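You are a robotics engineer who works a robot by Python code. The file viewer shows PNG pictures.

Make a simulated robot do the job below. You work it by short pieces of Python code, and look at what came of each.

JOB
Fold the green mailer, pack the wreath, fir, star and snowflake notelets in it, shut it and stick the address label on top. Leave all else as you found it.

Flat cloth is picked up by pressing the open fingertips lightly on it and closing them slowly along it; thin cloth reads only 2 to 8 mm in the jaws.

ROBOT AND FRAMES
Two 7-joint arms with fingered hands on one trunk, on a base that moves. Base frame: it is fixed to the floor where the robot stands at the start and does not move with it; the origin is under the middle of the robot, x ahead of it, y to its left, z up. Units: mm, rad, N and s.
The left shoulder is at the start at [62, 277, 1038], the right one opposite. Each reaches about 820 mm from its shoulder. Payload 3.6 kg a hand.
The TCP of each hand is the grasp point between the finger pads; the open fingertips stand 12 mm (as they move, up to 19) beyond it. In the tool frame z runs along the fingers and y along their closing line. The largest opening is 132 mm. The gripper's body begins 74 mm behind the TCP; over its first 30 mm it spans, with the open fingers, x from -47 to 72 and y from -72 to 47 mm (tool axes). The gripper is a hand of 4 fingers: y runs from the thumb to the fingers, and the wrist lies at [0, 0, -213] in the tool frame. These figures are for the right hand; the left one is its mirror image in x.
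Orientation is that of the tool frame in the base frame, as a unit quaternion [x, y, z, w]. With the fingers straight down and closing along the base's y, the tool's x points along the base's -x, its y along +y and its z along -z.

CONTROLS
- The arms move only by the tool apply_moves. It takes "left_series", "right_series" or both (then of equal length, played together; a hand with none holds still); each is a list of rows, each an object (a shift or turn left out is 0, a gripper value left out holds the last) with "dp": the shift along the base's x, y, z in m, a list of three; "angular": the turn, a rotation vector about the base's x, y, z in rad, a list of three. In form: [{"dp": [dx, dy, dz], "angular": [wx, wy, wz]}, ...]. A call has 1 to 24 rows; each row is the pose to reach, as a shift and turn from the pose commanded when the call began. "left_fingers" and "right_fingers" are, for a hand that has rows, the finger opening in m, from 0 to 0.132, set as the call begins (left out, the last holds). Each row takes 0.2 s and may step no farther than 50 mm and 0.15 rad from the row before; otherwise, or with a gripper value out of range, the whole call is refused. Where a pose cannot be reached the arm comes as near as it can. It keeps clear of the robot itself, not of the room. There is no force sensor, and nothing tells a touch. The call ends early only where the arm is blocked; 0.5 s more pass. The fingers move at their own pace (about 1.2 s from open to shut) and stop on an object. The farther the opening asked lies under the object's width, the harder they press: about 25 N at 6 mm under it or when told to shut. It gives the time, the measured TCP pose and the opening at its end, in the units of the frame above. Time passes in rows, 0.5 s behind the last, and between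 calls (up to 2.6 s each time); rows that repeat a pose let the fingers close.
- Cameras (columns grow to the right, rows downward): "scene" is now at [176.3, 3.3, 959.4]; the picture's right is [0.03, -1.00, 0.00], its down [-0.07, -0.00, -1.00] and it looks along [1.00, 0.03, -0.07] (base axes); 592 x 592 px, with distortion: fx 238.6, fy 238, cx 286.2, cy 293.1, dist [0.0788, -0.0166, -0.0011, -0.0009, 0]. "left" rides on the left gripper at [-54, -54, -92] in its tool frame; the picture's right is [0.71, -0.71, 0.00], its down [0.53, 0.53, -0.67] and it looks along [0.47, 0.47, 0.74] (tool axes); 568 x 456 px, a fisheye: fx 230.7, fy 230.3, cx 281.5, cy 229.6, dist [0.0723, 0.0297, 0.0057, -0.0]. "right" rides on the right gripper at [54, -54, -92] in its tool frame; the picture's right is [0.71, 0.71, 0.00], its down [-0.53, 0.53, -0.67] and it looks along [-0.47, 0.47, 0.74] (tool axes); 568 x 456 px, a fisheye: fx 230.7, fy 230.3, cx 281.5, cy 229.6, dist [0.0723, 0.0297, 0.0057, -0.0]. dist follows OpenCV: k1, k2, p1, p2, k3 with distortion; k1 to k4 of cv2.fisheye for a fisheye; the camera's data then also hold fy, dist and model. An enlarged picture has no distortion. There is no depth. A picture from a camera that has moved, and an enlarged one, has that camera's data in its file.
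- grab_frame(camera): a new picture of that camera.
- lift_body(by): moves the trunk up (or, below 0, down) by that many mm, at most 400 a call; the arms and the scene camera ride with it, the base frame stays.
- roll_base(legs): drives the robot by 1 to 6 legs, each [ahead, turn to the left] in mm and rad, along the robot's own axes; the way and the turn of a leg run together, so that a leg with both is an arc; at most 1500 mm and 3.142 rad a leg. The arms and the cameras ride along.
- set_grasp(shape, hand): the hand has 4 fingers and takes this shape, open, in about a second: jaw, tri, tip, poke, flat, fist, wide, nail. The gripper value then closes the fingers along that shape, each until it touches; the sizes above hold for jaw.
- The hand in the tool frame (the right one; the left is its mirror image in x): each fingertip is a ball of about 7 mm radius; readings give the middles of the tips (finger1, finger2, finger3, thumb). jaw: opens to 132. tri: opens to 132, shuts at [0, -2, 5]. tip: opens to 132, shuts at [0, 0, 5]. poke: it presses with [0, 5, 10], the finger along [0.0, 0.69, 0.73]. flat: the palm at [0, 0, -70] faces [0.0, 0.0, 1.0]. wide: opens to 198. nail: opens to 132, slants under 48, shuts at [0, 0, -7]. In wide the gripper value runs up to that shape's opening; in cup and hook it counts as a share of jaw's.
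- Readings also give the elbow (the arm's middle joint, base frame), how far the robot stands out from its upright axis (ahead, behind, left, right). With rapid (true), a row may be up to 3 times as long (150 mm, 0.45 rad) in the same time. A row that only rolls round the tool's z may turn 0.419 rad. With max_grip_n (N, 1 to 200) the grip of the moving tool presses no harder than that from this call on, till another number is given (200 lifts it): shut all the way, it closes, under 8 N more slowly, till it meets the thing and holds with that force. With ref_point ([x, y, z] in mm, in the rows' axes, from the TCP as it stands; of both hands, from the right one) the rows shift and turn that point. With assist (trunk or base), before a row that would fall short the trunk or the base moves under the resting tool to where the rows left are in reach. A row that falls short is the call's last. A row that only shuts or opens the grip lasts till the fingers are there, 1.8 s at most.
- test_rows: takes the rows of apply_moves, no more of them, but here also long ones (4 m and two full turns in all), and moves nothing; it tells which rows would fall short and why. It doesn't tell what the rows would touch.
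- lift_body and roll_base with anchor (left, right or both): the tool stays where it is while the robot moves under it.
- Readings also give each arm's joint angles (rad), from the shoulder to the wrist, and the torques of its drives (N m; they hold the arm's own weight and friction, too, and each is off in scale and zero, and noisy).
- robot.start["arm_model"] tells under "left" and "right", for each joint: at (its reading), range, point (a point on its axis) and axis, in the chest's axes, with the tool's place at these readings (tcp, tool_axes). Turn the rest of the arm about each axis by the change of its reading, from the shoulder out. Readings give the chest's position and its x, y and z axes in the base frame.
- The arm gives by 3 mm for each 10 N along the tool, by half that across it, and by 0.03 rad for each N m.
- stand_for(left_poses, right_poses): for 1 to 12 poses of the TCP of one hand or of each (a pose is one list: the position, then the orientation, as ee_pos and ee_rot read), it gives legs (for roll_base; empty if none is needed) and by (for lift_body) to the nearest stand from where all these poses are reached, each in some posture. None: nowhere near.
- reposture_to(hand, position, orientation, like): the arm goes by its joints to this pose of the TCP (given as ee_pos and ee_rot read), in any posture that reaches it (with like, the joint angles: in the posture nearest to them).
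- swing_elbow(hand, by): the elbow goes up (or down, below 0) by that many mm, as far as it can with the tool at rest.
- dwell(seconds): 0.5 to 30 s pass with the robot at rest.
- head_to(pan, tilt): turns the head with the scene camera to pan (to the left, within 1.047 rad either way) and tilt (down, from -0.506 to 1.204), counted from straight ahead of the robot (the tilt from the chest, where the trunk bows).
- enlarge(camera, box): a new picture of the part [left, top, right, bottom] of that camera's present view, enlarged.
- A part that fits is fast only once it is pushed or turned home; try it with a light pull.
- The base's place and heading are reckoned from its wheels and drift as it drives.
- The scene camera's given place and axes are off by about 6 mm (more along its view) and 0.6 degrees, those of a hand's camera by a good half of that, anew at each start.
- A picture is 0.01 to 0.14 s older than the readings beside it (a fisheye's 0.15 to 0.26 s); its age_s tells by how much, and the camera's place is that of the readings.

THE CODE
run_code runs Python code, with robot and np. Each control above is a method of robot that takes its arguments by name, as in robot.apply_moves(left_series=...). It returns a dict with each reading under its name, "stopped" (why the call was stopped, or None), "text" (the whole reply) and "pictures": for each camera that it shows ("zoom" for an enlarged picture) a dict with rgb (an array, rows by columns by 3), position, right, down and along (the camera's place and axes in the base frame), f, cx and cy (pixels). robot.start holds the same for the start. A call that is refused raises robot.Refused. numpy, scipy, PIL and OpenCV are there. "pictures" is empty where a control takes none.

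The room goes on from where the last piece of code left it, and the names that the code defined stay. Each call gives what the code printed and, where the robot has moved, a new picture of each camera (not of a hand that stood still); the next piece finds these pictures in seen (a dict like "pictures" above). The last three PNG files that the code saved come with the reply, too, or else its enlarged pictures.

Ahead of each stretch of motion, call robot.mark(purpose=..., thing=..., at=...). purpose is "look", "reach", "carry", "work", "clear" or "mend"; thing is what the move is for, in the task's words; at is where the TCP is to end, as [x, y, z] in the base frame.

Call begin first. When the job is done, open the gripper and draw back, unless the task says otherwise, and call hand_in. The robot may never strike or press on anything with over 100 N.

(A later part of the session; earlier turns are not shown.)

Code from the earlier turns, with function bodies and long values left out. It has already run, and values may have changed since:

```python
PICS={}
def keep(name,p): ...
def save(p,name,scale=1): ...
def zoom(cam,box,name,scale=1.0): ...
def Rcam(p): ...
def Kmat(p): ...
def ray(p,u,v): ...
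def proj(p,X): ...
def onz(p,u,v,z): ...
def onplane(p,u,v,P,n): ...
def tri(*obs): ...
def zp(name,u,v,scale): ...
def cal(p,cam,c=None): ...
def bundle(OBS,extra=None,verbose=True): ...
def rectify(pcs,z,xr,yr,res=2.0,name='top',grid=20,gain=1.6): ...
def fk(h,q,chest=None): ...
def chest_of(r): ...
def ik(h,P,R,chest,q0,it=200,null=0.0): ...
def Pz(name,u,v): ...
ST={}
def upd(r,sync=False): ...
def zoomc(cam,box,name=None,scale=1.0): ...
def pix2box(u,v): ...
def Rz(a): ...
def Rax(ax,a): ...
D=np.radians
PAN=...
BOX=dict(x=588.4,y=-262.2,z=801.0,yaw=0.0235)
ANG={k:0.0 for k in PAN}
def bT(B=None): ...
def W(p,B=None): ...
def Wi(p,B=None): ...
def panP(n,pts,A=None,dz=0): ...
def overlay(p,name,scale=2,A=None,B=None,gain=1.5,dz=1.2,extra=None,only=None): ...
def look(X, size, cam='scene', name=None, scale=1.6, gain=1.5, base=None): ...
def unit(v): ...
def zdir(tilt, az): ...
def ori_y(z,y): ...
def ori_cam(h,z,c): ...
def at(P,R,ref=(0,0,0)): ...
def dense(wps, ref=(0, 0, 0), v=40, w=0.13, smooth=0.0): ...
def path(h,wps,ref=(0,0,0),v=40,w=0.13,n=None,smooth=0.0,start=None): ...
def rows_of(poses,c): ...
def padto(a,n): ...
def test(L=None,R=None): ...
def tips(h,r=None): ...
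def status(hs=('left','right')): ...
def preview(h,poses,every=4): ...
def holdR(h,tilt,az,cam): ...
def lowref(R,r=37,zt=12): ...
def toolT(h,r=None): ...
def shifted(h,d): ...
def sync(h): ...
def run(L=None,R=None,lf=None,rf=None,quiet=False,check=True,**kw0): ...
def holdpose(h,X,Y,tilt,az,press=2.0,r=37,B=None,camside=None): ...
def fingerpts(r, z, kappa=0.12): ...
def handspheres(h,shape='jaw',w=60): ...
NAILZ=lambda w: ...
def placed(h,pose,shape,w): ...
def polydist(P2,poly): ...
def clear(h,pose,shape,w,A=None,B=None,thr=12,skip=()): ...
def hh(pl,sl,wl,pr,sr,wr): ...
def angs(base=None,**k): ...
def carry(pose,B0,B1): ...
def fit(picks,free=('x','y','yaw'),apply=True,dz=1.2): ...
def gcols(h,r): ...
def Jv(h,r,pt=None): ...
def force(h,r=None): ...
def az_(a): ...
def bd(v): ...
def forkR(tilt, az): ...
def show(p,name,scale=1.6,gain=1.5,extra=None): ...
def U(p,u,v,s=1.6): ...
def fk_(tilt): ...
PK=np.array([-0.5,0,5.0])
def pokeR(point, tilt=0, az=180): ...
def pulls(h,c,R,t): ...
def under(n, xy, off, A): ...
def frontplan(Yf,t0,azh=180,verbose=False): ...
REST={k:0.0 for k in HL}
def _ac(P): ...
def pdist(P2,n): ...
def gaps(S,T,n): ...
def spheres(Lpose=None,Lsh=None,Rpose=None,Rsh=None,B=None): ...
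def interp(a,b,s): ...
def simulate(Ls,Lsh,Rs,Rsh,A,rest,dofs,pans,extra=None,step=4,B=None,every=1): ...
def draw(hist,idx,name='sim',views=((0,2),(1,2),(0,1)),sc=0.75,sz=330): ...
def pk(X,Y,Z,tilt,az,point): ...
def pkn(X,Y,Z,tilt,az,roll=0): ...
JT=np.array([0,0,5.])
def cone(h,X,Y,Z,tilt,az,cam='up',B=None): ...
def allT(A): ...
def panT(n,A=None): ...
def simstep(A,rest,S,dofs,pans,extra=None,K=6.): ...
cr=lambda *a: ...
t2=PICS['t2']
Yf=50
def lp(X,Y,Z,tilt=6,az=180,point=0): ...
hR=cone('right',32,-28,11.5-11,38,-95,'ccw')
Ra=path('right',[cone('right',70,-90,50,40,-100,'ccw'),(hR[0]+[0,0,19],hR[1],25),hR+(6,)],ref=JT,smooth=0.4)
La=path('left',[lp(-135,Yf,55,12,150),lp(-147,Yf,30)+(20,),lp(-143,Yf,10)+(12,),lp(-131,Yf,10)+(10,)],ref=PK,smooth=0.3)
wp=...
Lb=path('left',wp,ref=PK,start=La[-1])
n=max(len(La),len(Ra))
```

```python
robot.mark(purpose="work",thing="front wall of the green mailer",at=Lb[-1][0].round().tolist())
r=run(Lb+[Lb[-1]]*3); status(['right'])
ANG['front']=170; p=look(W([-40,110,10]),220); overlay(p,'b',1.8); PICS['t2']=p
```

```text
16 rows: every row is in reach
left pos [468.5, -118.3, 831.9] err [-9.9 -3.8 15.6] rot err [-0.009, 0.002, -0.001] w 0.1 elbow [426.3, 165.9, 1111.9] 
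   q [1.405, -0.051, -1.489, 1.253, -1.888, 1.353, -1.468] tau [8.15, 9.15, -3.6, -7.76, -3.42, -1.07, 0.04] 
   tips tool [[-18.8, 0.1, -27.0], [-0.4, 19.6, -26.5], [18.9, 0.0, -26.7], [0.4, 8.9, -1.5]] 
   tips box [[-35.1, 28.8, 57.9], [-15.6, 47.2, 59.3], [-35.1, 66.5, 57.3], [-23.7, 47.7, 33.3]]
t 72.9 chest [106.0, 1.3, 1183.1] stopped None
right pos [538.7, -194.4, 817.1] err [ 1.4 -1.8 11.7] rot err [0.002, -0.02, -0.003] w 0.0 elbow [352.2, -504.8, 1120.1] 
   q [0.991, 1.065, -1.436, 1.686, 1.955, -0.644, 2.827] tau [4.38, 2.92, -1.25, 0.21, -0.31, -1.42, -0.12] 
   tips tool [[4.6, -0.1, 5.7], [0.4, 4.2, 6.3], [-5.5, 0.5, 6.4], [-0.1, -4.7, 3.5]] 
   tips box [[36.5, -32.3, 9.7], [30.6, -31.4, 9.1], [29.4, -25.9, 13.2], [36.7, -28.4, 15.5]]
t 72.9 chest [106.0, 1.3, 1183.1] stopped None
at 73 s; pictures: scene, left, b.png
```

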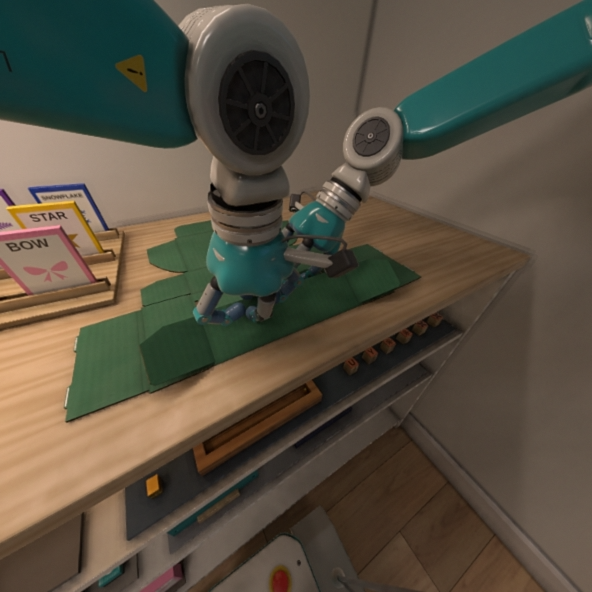

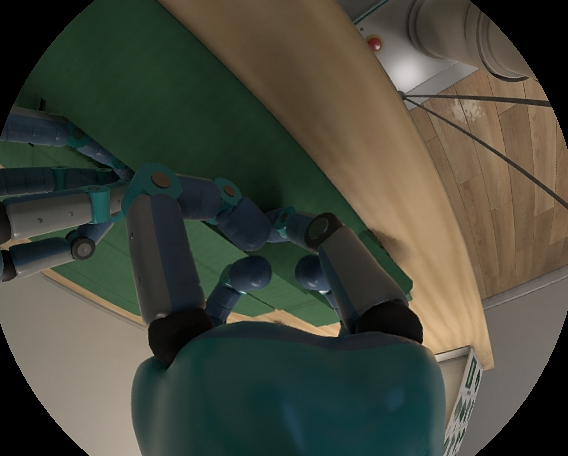

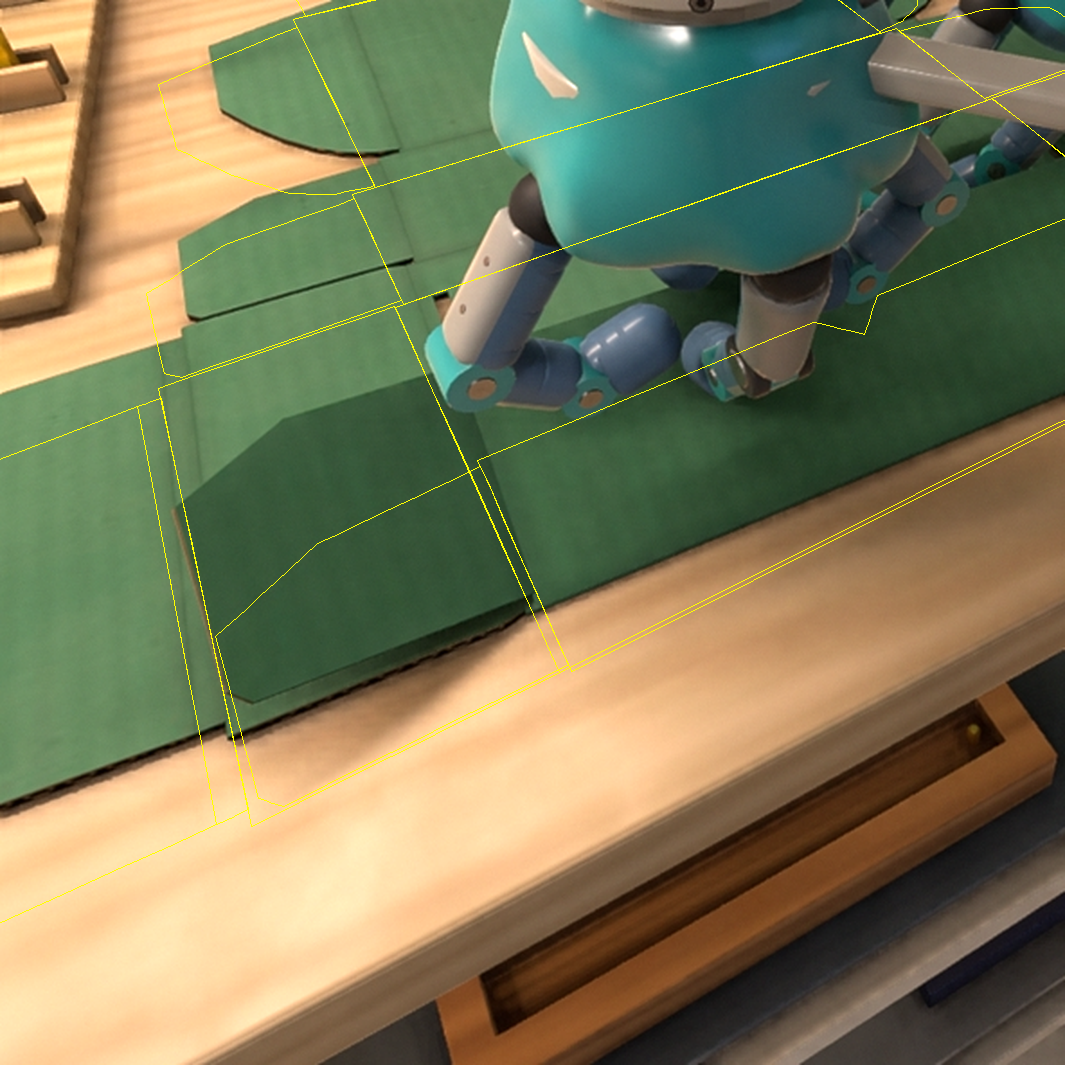

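```python
t2=PICS['t2']; S=cal(seen['scene'],'scene')
fit([(t2,227,735,1.8,'outL',(-72,179)),(t2,182,327,1.8,'outL',(72.5,179)),(t2,178,241,1.8,'ebL',(118.4,177)),(t2,208,46,1.8,'dL',(249.5,158)),(S,420,277.5,1,'inR',(-65,-247.7)),(t2,176,511,1.8,'efL',(-118.4,177),-1.2),(t2,283,419,1.8,'efL',(-131,151.5),-1.2)],free=('x','y','yaw','front','efL'))
overlay(t2,'b',1.8); p=zoomc('left',[300,180,460,340]); show(p,'a',1.6,2)
```

```text
{'x': 515.9, 'y': -166.0, 'yaw': -0.0071, 'front': 143.5, 'efL': -24.5} res mm [0.7 0.6 0.5 0.5 1.5 0.2 0.9]
at 73 s; pictures: b.png, a.png
```

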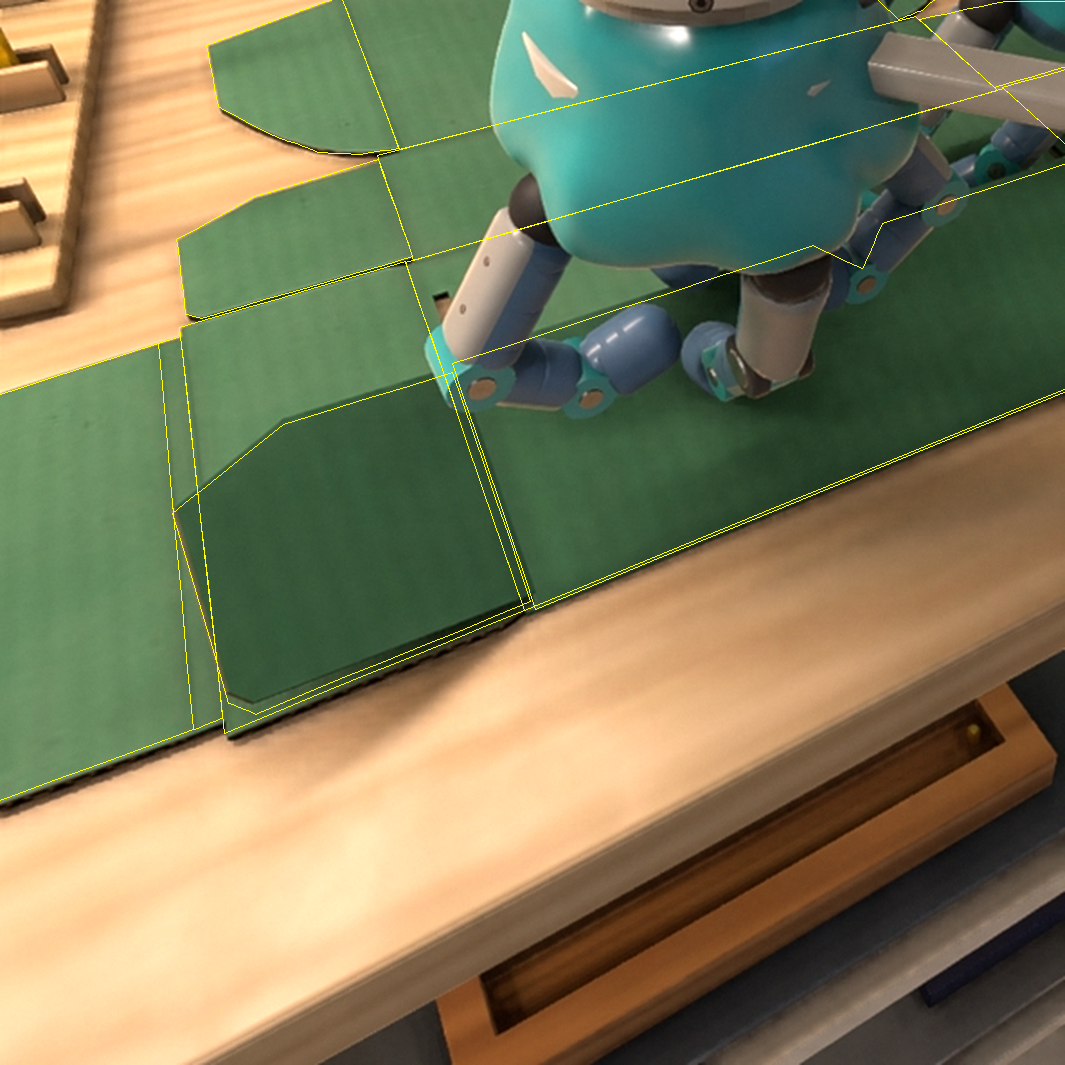

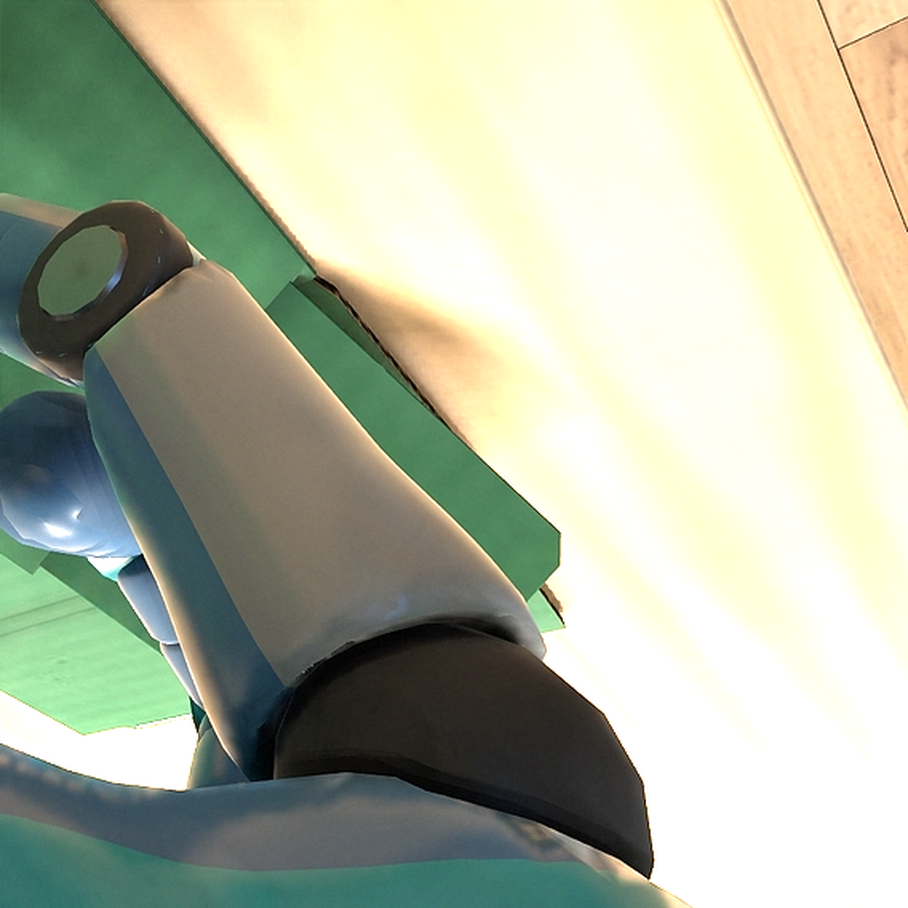

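```python
wp=[lp(*under('front',(-72-rho,48),off,angs(front=t)))+(14,) for t,rho,off in ((135,51,8),(115,52,9),(95,53,9),(75,54,9),(50,56,9))]
Lc=path('left',wp,ref=PK)
robot.mark(purpose="clear",thing="front wall of the green mailer",at=Lc[-1][0].round().tolist())
r=run(Lc)
ANG['front']=65; ANG['efL']=0; p=look(W([-50,130,10]),220); overlay(p,'b',1.8); PICS['t2']=p
```

```text
8 rows: every row is in reach
left pos [400.5, -117.5, 844.1] err [-0.3 -0.8  1. ] rot err [-0.004, -0.004, 0.001] w 0.1 elbow [430.2, 161.6, 1114.7] 
   q [1.419, -0.049, -1.506, 1.506, -1.925, 1.421, -1.285] tau [11.51, 1.0, 3.33, 0.33, -0.11, -0.12, -0.02] 
   tips tool [[-18.8, 0.1, -27.0], [0.0, 20.2, -28.0], [18.9, 0.0, -26.7], [-0.9, -0.5, 4.5]] 
   tips box [[-118.5, 29.0, 70.0], [-98.7, 47.8, 73.1], [-118.6, 66.7, 69.6], [-115.7, 46.7, 38.6]]
t 74.9 chest [108.4, 0.4, 1182.9] stopped None
at 75 s; pictures: scene, left, b.png
```

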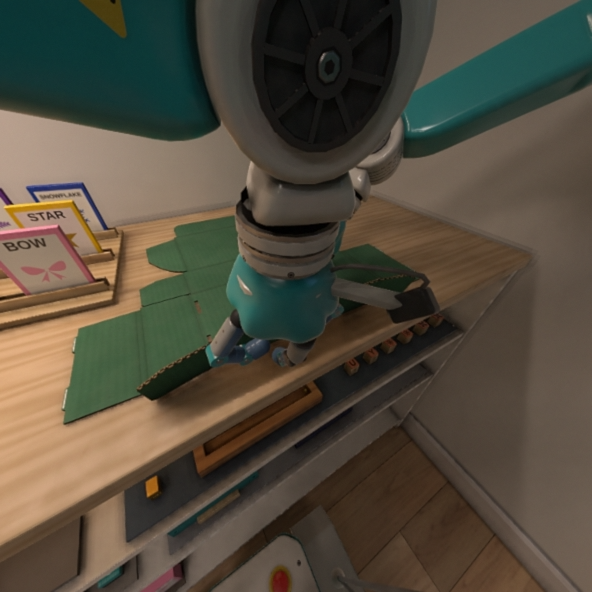

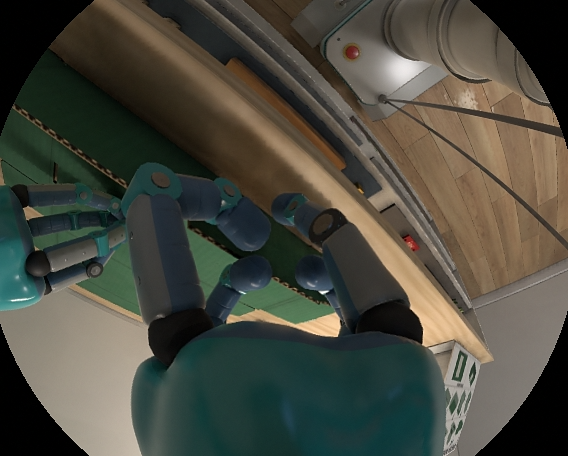

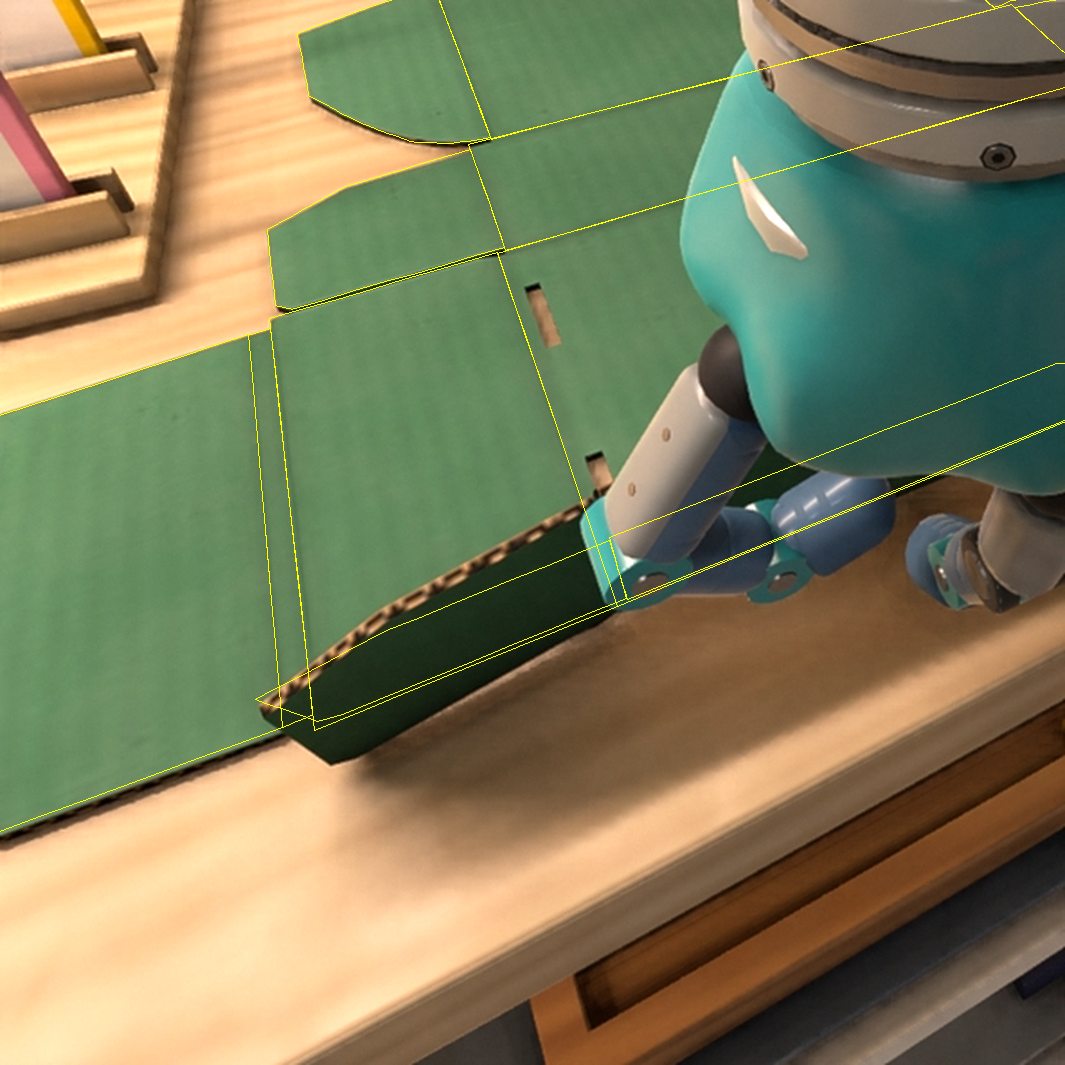

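```python
t2=PICS['t2']
p=zoomc('left',[0,40,330,340]); PICS['t3']=p
fit([(t2,271,319,1.8,'outL',(72.5,179)),(t2,268,229,1.8,'ebL',(118.4,177)),(t2,299,34,1.8,'dL',(249.5,158)),(t2,584,456,1.8,'base',(-22.2,108.8)),(t2,262,708,1.8,'efL',(-118.4,177),0),(t2,382,613,1.8,'efL',(-131,151.5),0),(t2,332,764,1.8,'efL',(-78,177),-1.2),(t2,597,492,1.8,'front',(-135.7,110.5),0)],free=('x','y','yaw','front','efL'))
overlay(t2,'b',1.8); overlay(p,'a',1.8)
```

```text
{'x': 515.4, 'y': -166.3, 'yaw': -0.0079, 'front': 74.9, 'efL': -7.4} res mm [0.1 0.4 0.3 0.5 0.3 0.5 0.3 0.4]
at 75 s; pictures: b.png, a.png
```

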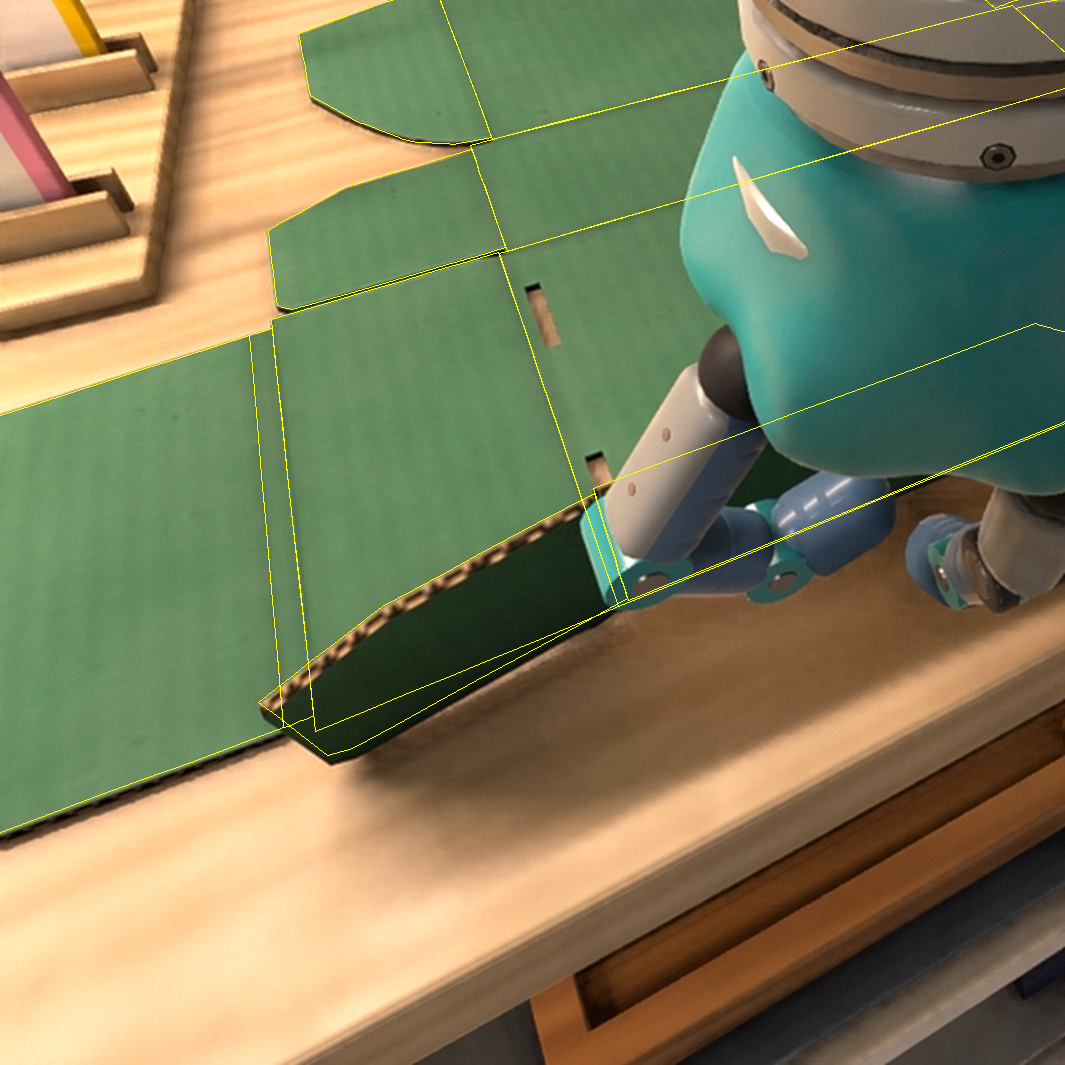

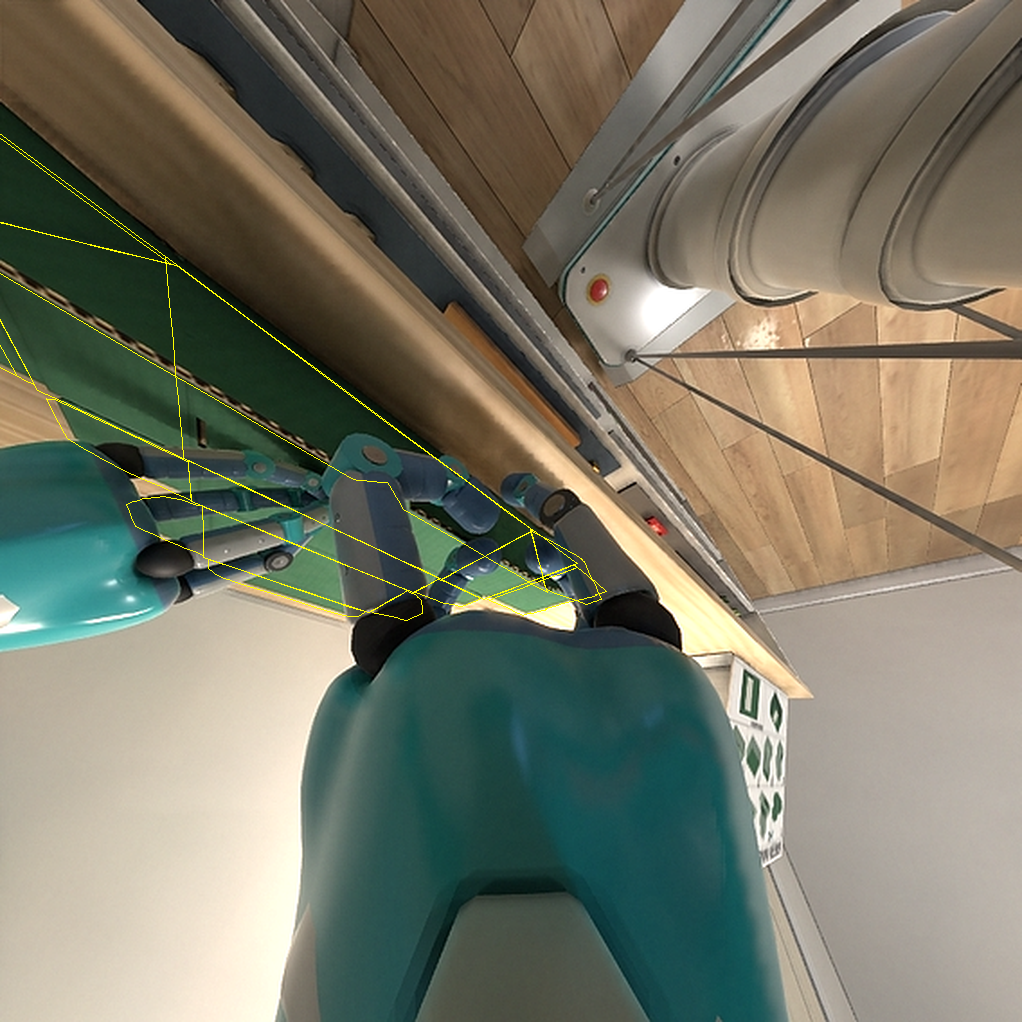

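```python
ANG['efR']=ANG['efL']
wp=[lp(*under('front',(-72-rho,40),off,angs(front=t)))+(12,) for t,rho,off in ((75,53,8.5),(90,52,7.5),(110,51,7))]
Lc=path('left',wp,ref=PK)
robot.mark(purpose="work",thing="front wall of the green mailer",at=Lc[-1][0].round().tolist())
r=run(Lc)
p=look(W([-50,130,10]),220); overlay(p,'a',1.8,A=angs(front=110)); PICS['t1']=p
r=upd(robot.dwell(seconds=8)); status(['left'])
p=look(W([-50,130,10]),220); overlay(p,'b',1.8,A=angs(front=110))
wp=[lp(*under('front',(-72-rho,40),off,angs(front=t)))+(14,) for t,rho,off in ((90,53,9),(62,56,9))]
Lc=path('left',wp,ref=PK); robot.mark(purpose="clear",thing="front wall of the green mailer",at=Lc[-1][0].round().tolist())
r=run(Lc)
p=look(W([-50,130,10]),220); overlay(p,'c',1.8); PICS['t2']=p
```

```text
5 rows: every row is in reach
left pos [456.2, -127.1, 857.7] err [ 2.1 -1.8  1.4] rot err [-0.004, -0.001, 0.002] w 0.1 elbow [429.7, 160.0, 1126.1] 
   q [1.457, -0.052, -1.459, 1.316, -1.861, 1.4, -1.475] tau [14.14, 2.45, 3.56, -0.24, -0.63, -0.26, 0.06] 
   tips tool [[-18.8, 0.1, -27.0], [-0.1, 20.1, -27.3], [18.9, 0.0, -26.7], [-0.5, -1.9, 6.3]] 
   tips box [[-62.2, 20.0, 83.6], [-42.4, 38.7, 86.0], [-62.4, 57.7, 83.2], [-60.7, 38.2, 50.2]]
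t 76.4 chest [108.3, 0.4, 1182.9] stopped None
left pos [456.3, -127.3, 857.9] err [ 2.2 -2.   1.6] rot err [-0.004, -0.004, 0.002] w 0.1 elbow [432.9, 158.7, 1126.3] 
   q [1.457, -0.052, -1.459, 1.318, -1.862, 1.4, -1.473] tau [13.13, 2.12, 3.37, -0.14, -0.33, -0.06, 0.01] 
   tips tool [[-18.8, 0.1, -27.0], [-0.1, 20.1, -27.3], [18.9, 0.0, -26.7], [0.1, 0.2, 5.5]] 
   tips box [[-62.2, 19.8, 83.8], [-42.4, 38.5, 86.2], [-62.3, 57.5, 83.4], [-58.6, 38.6, 51.5]]
t 84.4 chest [108.3, 0.4, 1182.9] stopped None
4 rows: every row is in reach
left pos [409.4, -125.8, 853.7] err [ 0.4 -0.9  2.5] rot err [-0.003, -0.003, 0.002] w 0.1 elbow [427.6, 158.5, 1122.0] 
   q [1.435, -0.063, -1.477, 1.461, -1.908, 1.433, -1.321] tau [11.86, 0.92, 3.48, 0.25, -0.05, -0.14, -0.04] 
   tips tool [[-18.8, 0.1, -27.0], [-0.1, 20.1, -27.3], [18.9, 0.0, -26.7], [0.1, 0.2, 5.5]] 
   tips box [[-109.1, 20.9, 79.6], [-89.3, 39.6, 82.0], [-109.2, 58.6, 79.2], [-105.5, 39.7, 47.3]]
t 85.5 chest [109.8, 1.2, 1180.2] stopped None
at 86 s; pictures: scene, left, a.png, b.png, c.png
```

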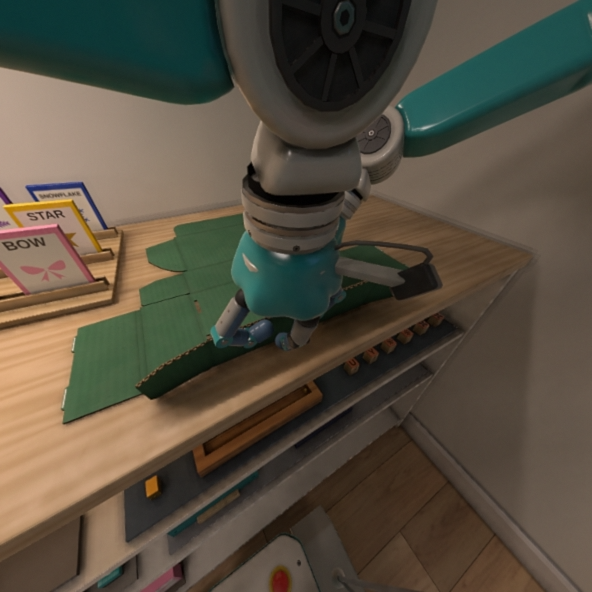

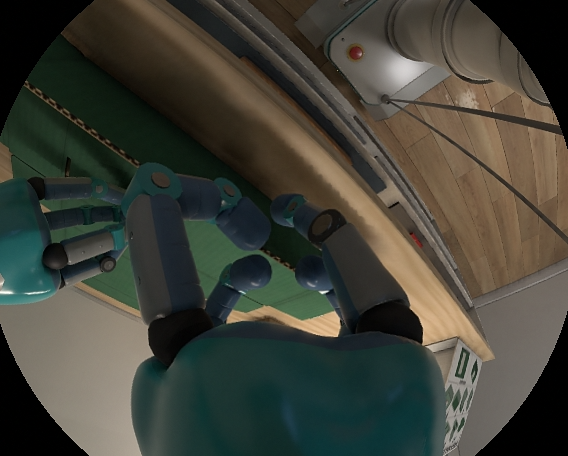

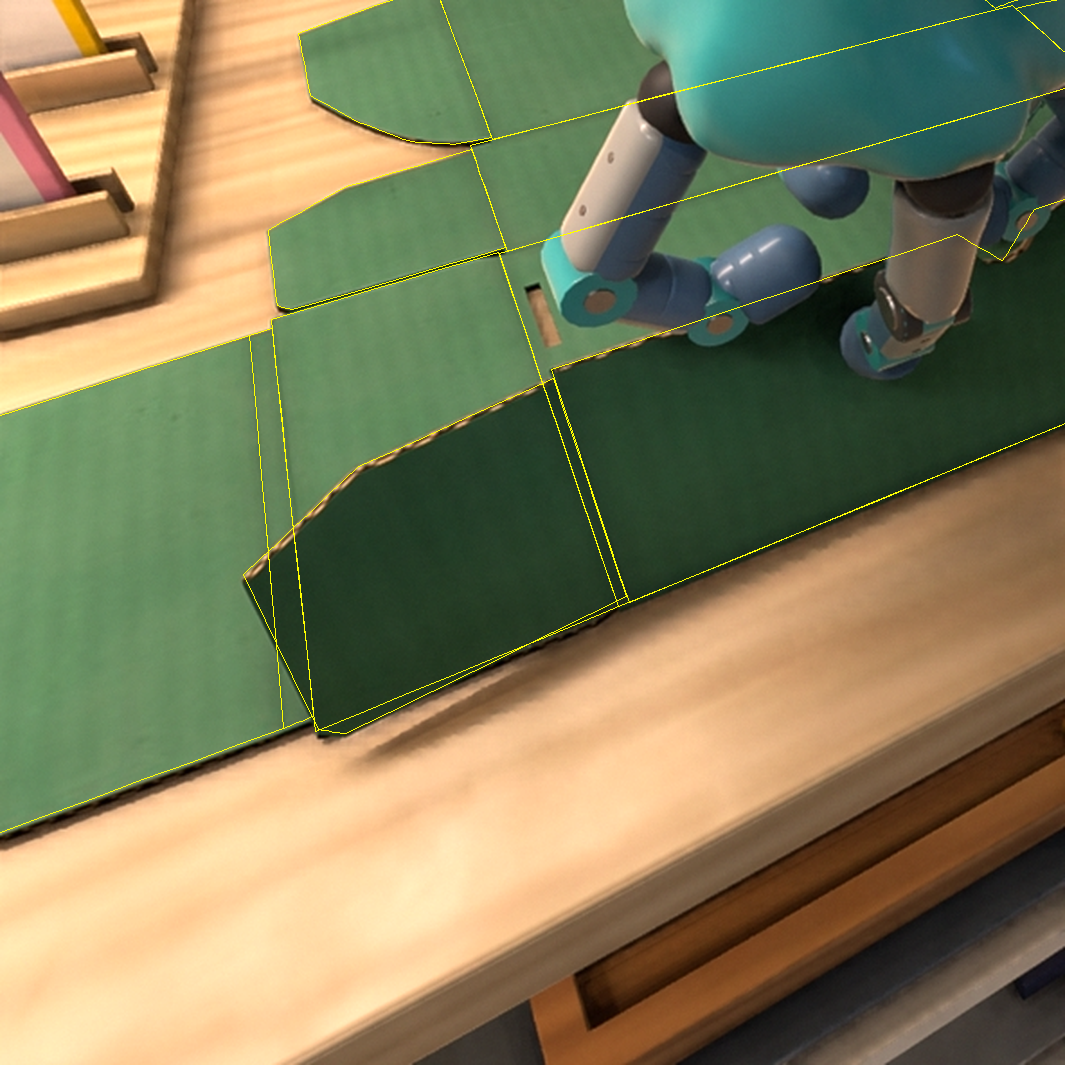

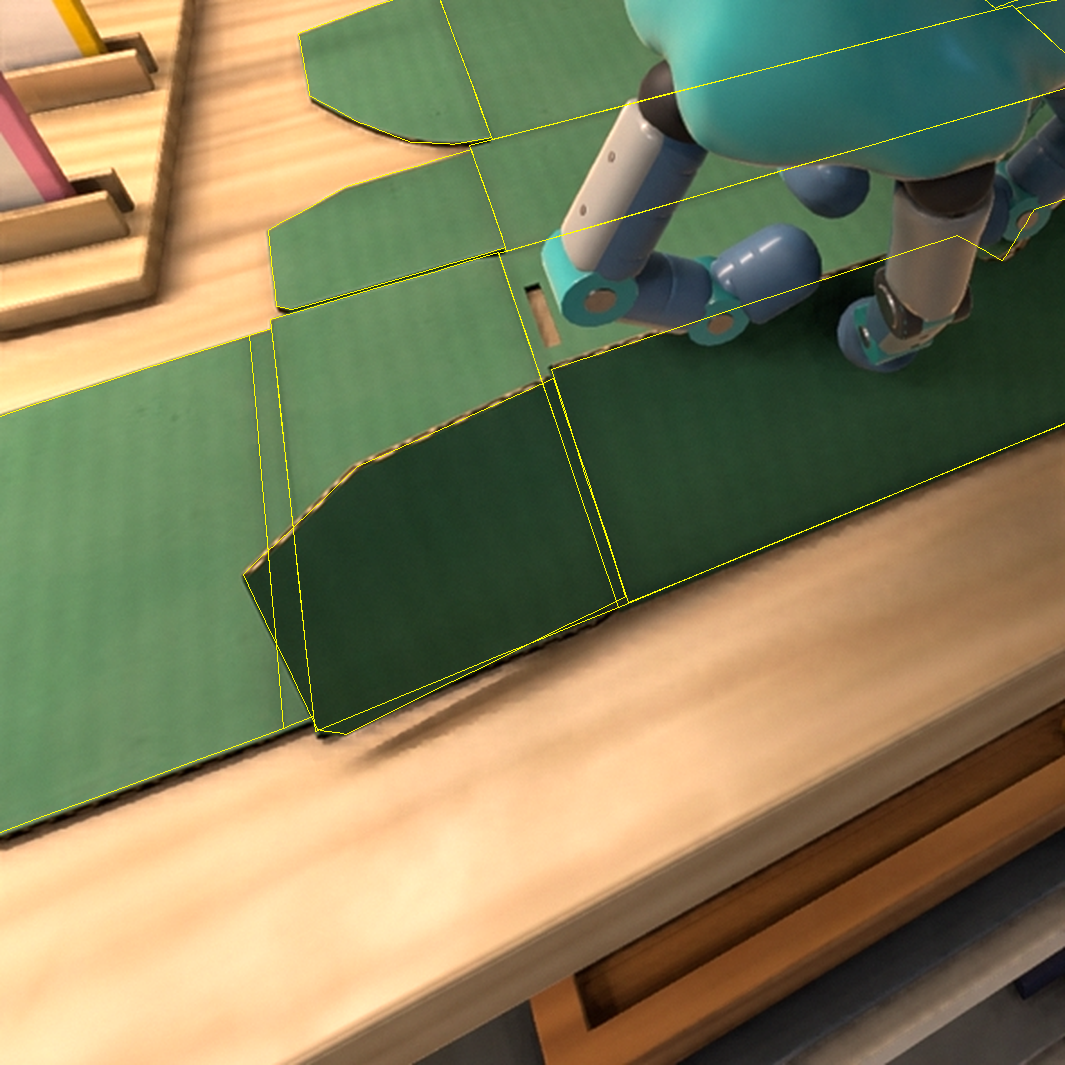

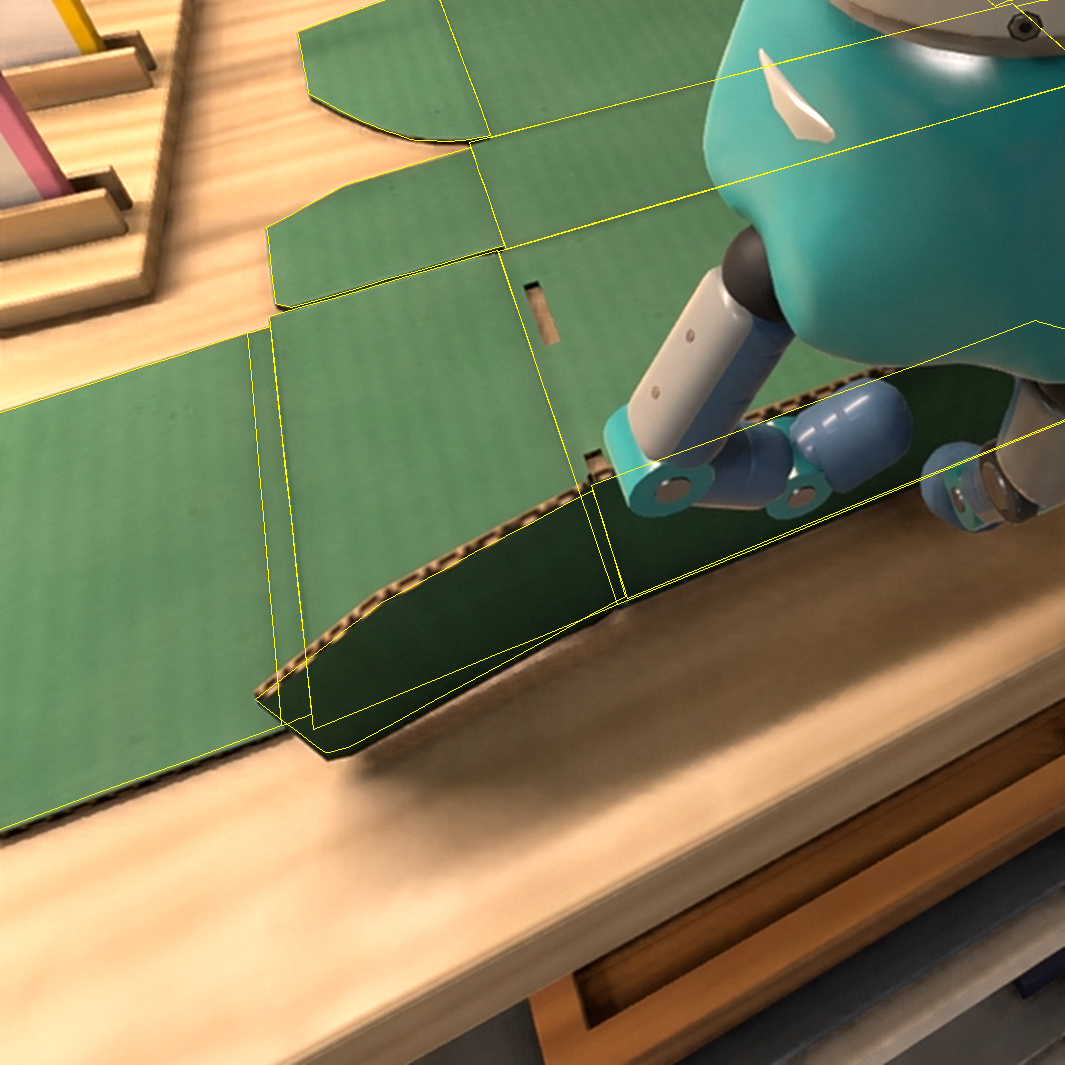

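```python
ANG['front']=77; REST['front']=77
def bT(B=None):
    B=B or BOX; R=Rz(B['yaw']); t=np.array([B['x'],B['y'],B['z']])
    if B.get('pitch'):
        Rp=Rax([0,1,0],D(B['pitch'])); pv=np.array(B['pivot'],float); return R@Rp,t+R@(pv-Rp@pv)
    return R,t
def onpanel(h,n,xy,wdir,cam,A=None,B=None,off=0):
    # fingertips' middle on panel point xy (flat coordinates); wdir, cam: wrist and camera directions in the panel's flat frame
    Rp,tp=panT(n,A); Rb,tb=bT(B); P=Rb@(Rp@np.array([xy[0],xy[1],off])+tp)+tb
    return at(P,ori_cam(h,-(Rb@Rp@unit(wdir)),Rb@Rp@np.array(cam,float)),JT)
wL=[-np.cos(D(35)),np.sin(D(35)),0]
gL=onpanel('left','front',(-118,24),wL,[0,0,-1]); preL=(gL[0]-45*gL[1][:,2],gL[1])
BR=dict(BOX,x=BOX['x']-12,pitch=13,pivot=(335,0,0))
gL2=carry(gL,BOX,BR)
wR=-zdir(66,-108); wRp=Rax([0,1,0],D(-13))@wR
gR=onpanel('right','dR',(172,-129),wRp,[1,0,0],B=BR); preR=(gR[0]-50*gR[1][:,2],gR[1])
print(clear('left',gL,'jaw',30),clear('right',gR,'jaw',30,B=BR),'pre flat',clear('right',preR,'jaw',36),'pre ramp',clear('right',preR,'jaw',36,B=BR))
S=placed('right',gR,'jaw',30); print('low',(S[:,2]-S[:,3]).min(),gR[0],gL2[0])
upL=(ST['cmd_left'][0]+[5,0,50],ST['cmd_left'][1])
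La=path('left',[upL+(30,),preL,gL+(15,),gL2+(20,)],ref=JT)
Ra=path('right',[shifted('right',[0,0,30])+(20,),(preR[0]+[-20,0,25],preR[1]),preR+(20,),gR+(15,)],ref=JT)
print(clear('left',upL,'jaw',132),hh(upL,'jaw',132,toolT('right'),'jaw',0))
test(La,Ra); preview('right',Ra,4)
# the later fold with the fork
def forkpose(th,wd,beta=0,B=None): return onpanel('right','dR',(172,-129),wd,[1,0,0],A=angs(back=th,lid=beta),B=B)
B0=dict(BOX,x=BOX['x']-12)
WD=[(22,[-0.15,-0.92,0.36]),(45,[0.05,-0.94,0.33]),(70,[0.25,-0.94,0.24]),(95,[0.38,-0.92,0.1]),(118,[0.4,-0.91,-0.05]),(143,[0.4,-0.89,-0.22])]
wp=[forkpose(t,w,B=B0) for t,w in WD]
for (t,w),x in zip(WD,wp):
    S=placed('right',x,'jaw',14); print(t,clear('right',x,'jaw',14,A=angs(back=t),B=B0,thr=8),'low',round((S[:,2]-S[:,3]).min()-800))
Rb=path('right',wp,ref=JT,start=Ra[-1],v=15); preview('right',Ra+Rb,4); test(R=Ra+Rb)
```

```text
{'front:f1': 7.1, 'front:f2': 7.1, 'front:f3': 7.1, 'front:th': 7.1} {'lid:f3': 11.3, 'ebR:f2': 3.0, 'dR:f1': 4.0, 'dR:f2': 8.1, 'dR:f3': 4.0, 'dR:th': 8.1} pre flat {} pre ramp {'ebR:f2': 3.2}
low 811.0359567384467 [ 677.1 -301.   839.7] [ 442.  -138.9  942.7]
{} (70.4, 'f2', 'f3')
18 rows: every row is in reach
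0 tcp [ 537. -193.  824.] q [1.01, 1.08, -1.44, 1.71, 1.96, -0.66, 2.85] elbow [ 353. -506. 1125.] wrist [ 534. -324.  992.] err 0.1 0.0
4 tcp [ 607. -293.  868.] q [0.76, 1.14, -1.07, 1.35, 2.5, -0.89, 2.36] elbow [ 308. -531. 1098.] wrist [ 567. -467.  985.] err 0.0 0.0
8 tcp [ 665. -337.  857.] q [0.78, 0.92, -0.97, 0.82, 2.65, -1.15, 2.18] elbow [ 341. -488. 1060.] wrist [ 603. -522.  943.] err 0.0 0.0
11 tcp [ 677. -301.  840.] q [0.8, 0.84, -0.99, 0.78, 2.64, -1.1, 2.18] elbow [ 354. -467. 1048.] wrist [ 616. -485.  926.] err 0.0 0.0
22 {'dR:f1': 0.2, 'dR:f2': 1.3, 'dR:f3': 0.2, 'dR:th': 1.3} low 2
45 {'dR:f1': 1.0, 'dR:f2': 0.7, 'dR:f3': 1.0, 'dR:th': 0.7} low 33
70 {'dR:f1': 1.7, 'dR:f2': 0.5, 'dR:f3': 1.7, 'dR:th': 0.5} low 62
95 {'dR:f1': 1.7, 'dR:f2': 0.9, 'dR:f3': 1.7, 'dR:th': 0.9} low 76
118 {'dR:f1': 1.2, 'dR:f2': 1.6, 'dR:f3': 1.2, 'dR:th': 1.6} low 57
143 {'dR:f1': 0.2, 'dR:f2': 2.1, 'dR:f3': 0.2, 'dR:th': 2.1} low 31
0 tcp [ 537. -193.  824.] q [1.01, 1.08, -1.44, 1.71, 1.96, -0.66, 2.85] elbow [ 353. -506. 1125.] wrist [ 534. -324.  992.] err 0.1 0.0
4 tcp [ 607. -293.  868.] q [0.76, 1.14, -1.07, 1.35, 2.5, -0.89, 2.36] elbow [ 308. -531. 1098.] wrist [ 567. -467.  985.] err 0.0 0.0
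8 tcp [ 665. -337.  857.] q [0.78, 0.92, -0.97, 0.82, 2.65, -1.15, 2.18] elbow [ 341. -488. 1060.] wrist [ 603. -522.  943.] err 0.0 0.0
12 tcp [ 675. -301.  840.] q [0.78, 0.83, -0.95, 0.78, 2.64, -1.11, 2.04] elbow [ 350. -466. 1043.] wrist [ 612. -488.  920.] err 0.0 0.0
16 tcp [ 663. -301.  845.] q [0.73, 0.78, -0.83, 0.7, 2.62, -1.25, 1.5] elbow [ 346. -458. 1027.] wrist [ 605. -497.  903.] err 0.0 0.0
20 tcp [ 630. -301.  882.] q [0.65, 0.91, -0.76, 0.99, 2.56, -1.24, 1.16] elbow [ 319. -495. 1040.] wrist [ 591. -501.  943.] err 0.0 0.0
24 tcp [ 585. -301.  900.] q [0.52, 1.04, -0.66, 1.29, 2.47, -1.16, 0.8] elbow [ 278. -528. 1050.] wrist [ 555. -498.  973.] err 0.0 0.0
28 tcp [ 540. -300.  895.] q [0.34, 1.1, -0.54, 1.51, 2.38, -1.09, 0.37] elbow [ 233. -546. 1046.] wrist [ 509. -495.  975.] err 0.0 0.0
32 tcp [ 502. -300.  871.] q [0.15, 1.09, -0.42, 1.65, 2.27, -1.02, -0.1] elbow [ 191. -551. 1032.] wrist [ 464. -490.  958.] err 0.0 0.0
33 tcp [ 494. -300.  863.] q [0.1, 1.08, -0.39, 1.67, 2.24, -1.01, -0.22] elbow [ 180. -550. 1028.] wrist [ 452. -489.  952.] err 0.0 0.0
34 rows: every row is in reach
at 86 s; pictures: scene
```

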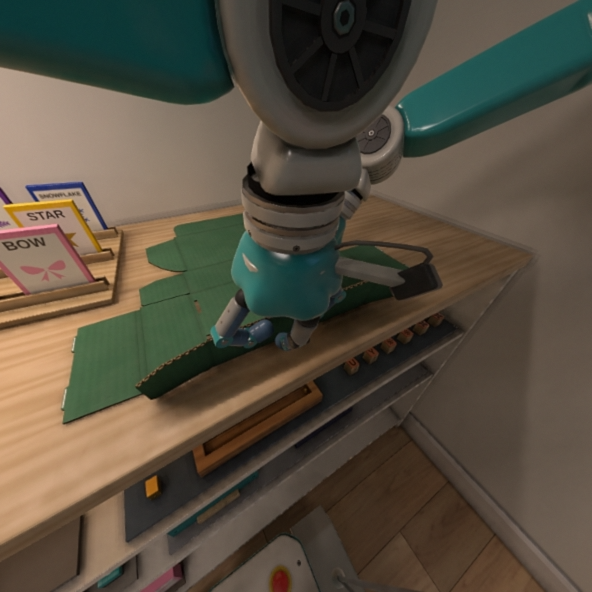

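```python
import inspect
status()
print(BOX); print(ANG)
print(PAN)
print(WD)
```

```text
left pos [409.4, -125.8, 853.7] err [ 0.4 -0.9  2.5] rot err [-0.003, -0.003, 0.002] w 0.1 elbow [427.6, 158.5, 1122.0] 
   q [1.435, -0.063, -1.477, 1.461, -1.908, 1.433, -1.321] tau [11.86, 0.92, 3.48, 0.25, -0.05, -0.14, -0.04] 
   tips tool [[-18.8, 0.1, -27.0], [-0.1, 20.1, -27.3], [18.9, 0.0, -26.7], [0.1, 0.2, 5.5]] 
   tips box [[-109.1, 20.9, 79.6], [-89.3, 39.6, 82.0], [-109.2, 58.6, 79.2], [-105.5, 39.7, 47.3]]
right pos [538.8, -194.3, 817.1] err [ 1.5 -1.7 11.7] rot err [0.004, -0.011, -0.003] w 0.0 elbow [353.7, -504.0, 1120.8] 
   q [0.995, 1.07, -1.436, 1.696, 1.958, -0.649, 2.834] tau [5.12, 4.1, -0.57, -1.57, -1.11, -0.59, -0.05] 
   tips tool [[4.8, -0.1, 4.4], [0.4, 4.2, 6.3], [-5.5, 0.5, 6.4], [-0.1, -4.7, 3.5]] 
   tips box [[27.1, -27.8, 10.6], [21.0, -26.5, 9.1], [19.5, -21.0, 13.2], [27.0, -23.1, 15.5]]
t 85.5 chest [109.8, 1.2, 1180.2] stopped None
{'x': np.float64(515.4045472845551), 'y': np.float64(-166.25105603680117), 'z': 801.0, 'yaw': np.float64(-0.007853861311973742)}
{'base': 0.0, 'front': 77, 'back': 0.0, 'lid': 0.0, 'tuck': 0.0, 'efL': np.float64(-7.391972866195187), 'ebL': 0.0, 'outL': 0.0, 'spL': 0.0, 'inL': 0.0, 'dL': 0.0, 'efR': np.float64(-7.391972866195187), 'ebR': 0.0, 'outR': 0.0, 'spR': 0.0, 'inR': 0.0, 'dR': 0.0}
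{'base': (None, None, None, [(-72, 113), (72, 113), (72, -113), (-72, -113)]), 'front': ('base', (-72, 0), (0, 1, 0), [(-72, 110.5), (-135.7, 110.5), (-135.7, 11), (-125, 0), (-135.7, -11), (-135.7, -110.5), (-72, -110.5)]), 'back': ('base', (72, 0), (0, -1, 0), [(72, 110.5), (137.4, 110.5), (137.4, -110.5), (72, -110.5)]), 'lid': ('back', (137.4, 0), (0, -1, 0), [(137.4, 102.8), (276, 102.8), (276, -102.8), (137.4, -102.8)]), 'tuck': ('lid', (276, 0), (0, -1, 0), [(276, 98), (310, 98), (328, 91), (335, 74), (335, -74), (328, -91), (310, -98), (276, -98)]), 'efL': ('front', (0, 110.5), (1, 0, 0), [(-74, 110.5), (-74, 173), (-78, 177), (-118.4, 177), (-131, 151.5), (-133.5, 110.5)]), 'ebL': ('back', (0, 110.5), (1, 0, 0), [(74, 110.5), (74, 173), (78, 177), (118.4, 177), (131.5, 152), (134.5, 110.5)]), 'outL': ('base', (0, 113), (1, 0, 0), [(-72, 113), (-72, 179), (72.5, 179), (72.5, 113)]), 'spL': ('outL', (0, 179), (1, 0, 0), [(-68, 179), (-68, 185), (68, 185), (68, 179)]), 'inL': ('spL', (0, 185), (1, 0, 0), [(-68, 185), (-65, 247.7), (-51, 247.7), (-50, 250.3), (-25, 250.3), (-24, 247.7), (24, 247.7), (25, 250.3), (50, 250.3), (51, 247.7), (65, 247.7), (68, 185)]), 'dL': ('lid', (0, 102.8), (1, 0, 0), [(138.5, 102.8), (141, 116), (149, 128.7), (171, 144), (198, 158), (249.5, 158), (268, 102.8)]), 'efR': ('front', (0, -110.5), (-1, 0, 0), [(-74, -110.5), (-74, -173), (-78, -177), (-118.4, -177), (-131, -151.5), (-133.5, -110.5)]), 'ebR': ('back', (0, -110.5), (-1, 0, 0), [(74, -110.5), (74, -173), (78, -177), (118.4, -177), (131.5, -152), (134.5, -110.5)]), 'outR': ('base', (0, -113), (-1, 0, 0), [(-72, -113), (-72, -179), (72.5, -179), (72.5, -113)]), 'spR': ('outR', (0, -179), (-1, 0, 0), [(-68, -179), (-68, -185), (68, -185), (68, -179)]), 'inR': ('spR', (0, -185),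 (-1, 0, 0), [(-68, -185), (-65, -247.7), (-51, -247.7), (-50, -250.3), (-25, -250.3), (-24, -247.7), (24, -247.7), (25, -250.3), (50, -250.3), (51, -247.7), (65, -247.7), (68, -185)]), 'dR': ('lid', (0, -102.8), (-1, 0, 0), [(138.5, -102.8), (141, -116), (149, -128.7), (171, -144), (198, -158), (249.5, -158), (268, -102.8)])}
[(22, [-0.15, -0.92, 0.36]), (45, [0.05, -0.94, 0.33]), (70, [0.25, -0.94, 0.24]), (95, [0.38, -0.92, 0.1]), (118, [0.4, -0.91, -0.05]), (143, [0.4, -0.89, -0.22])]
at 86 s; pictures: none, as the robot has not moved
```

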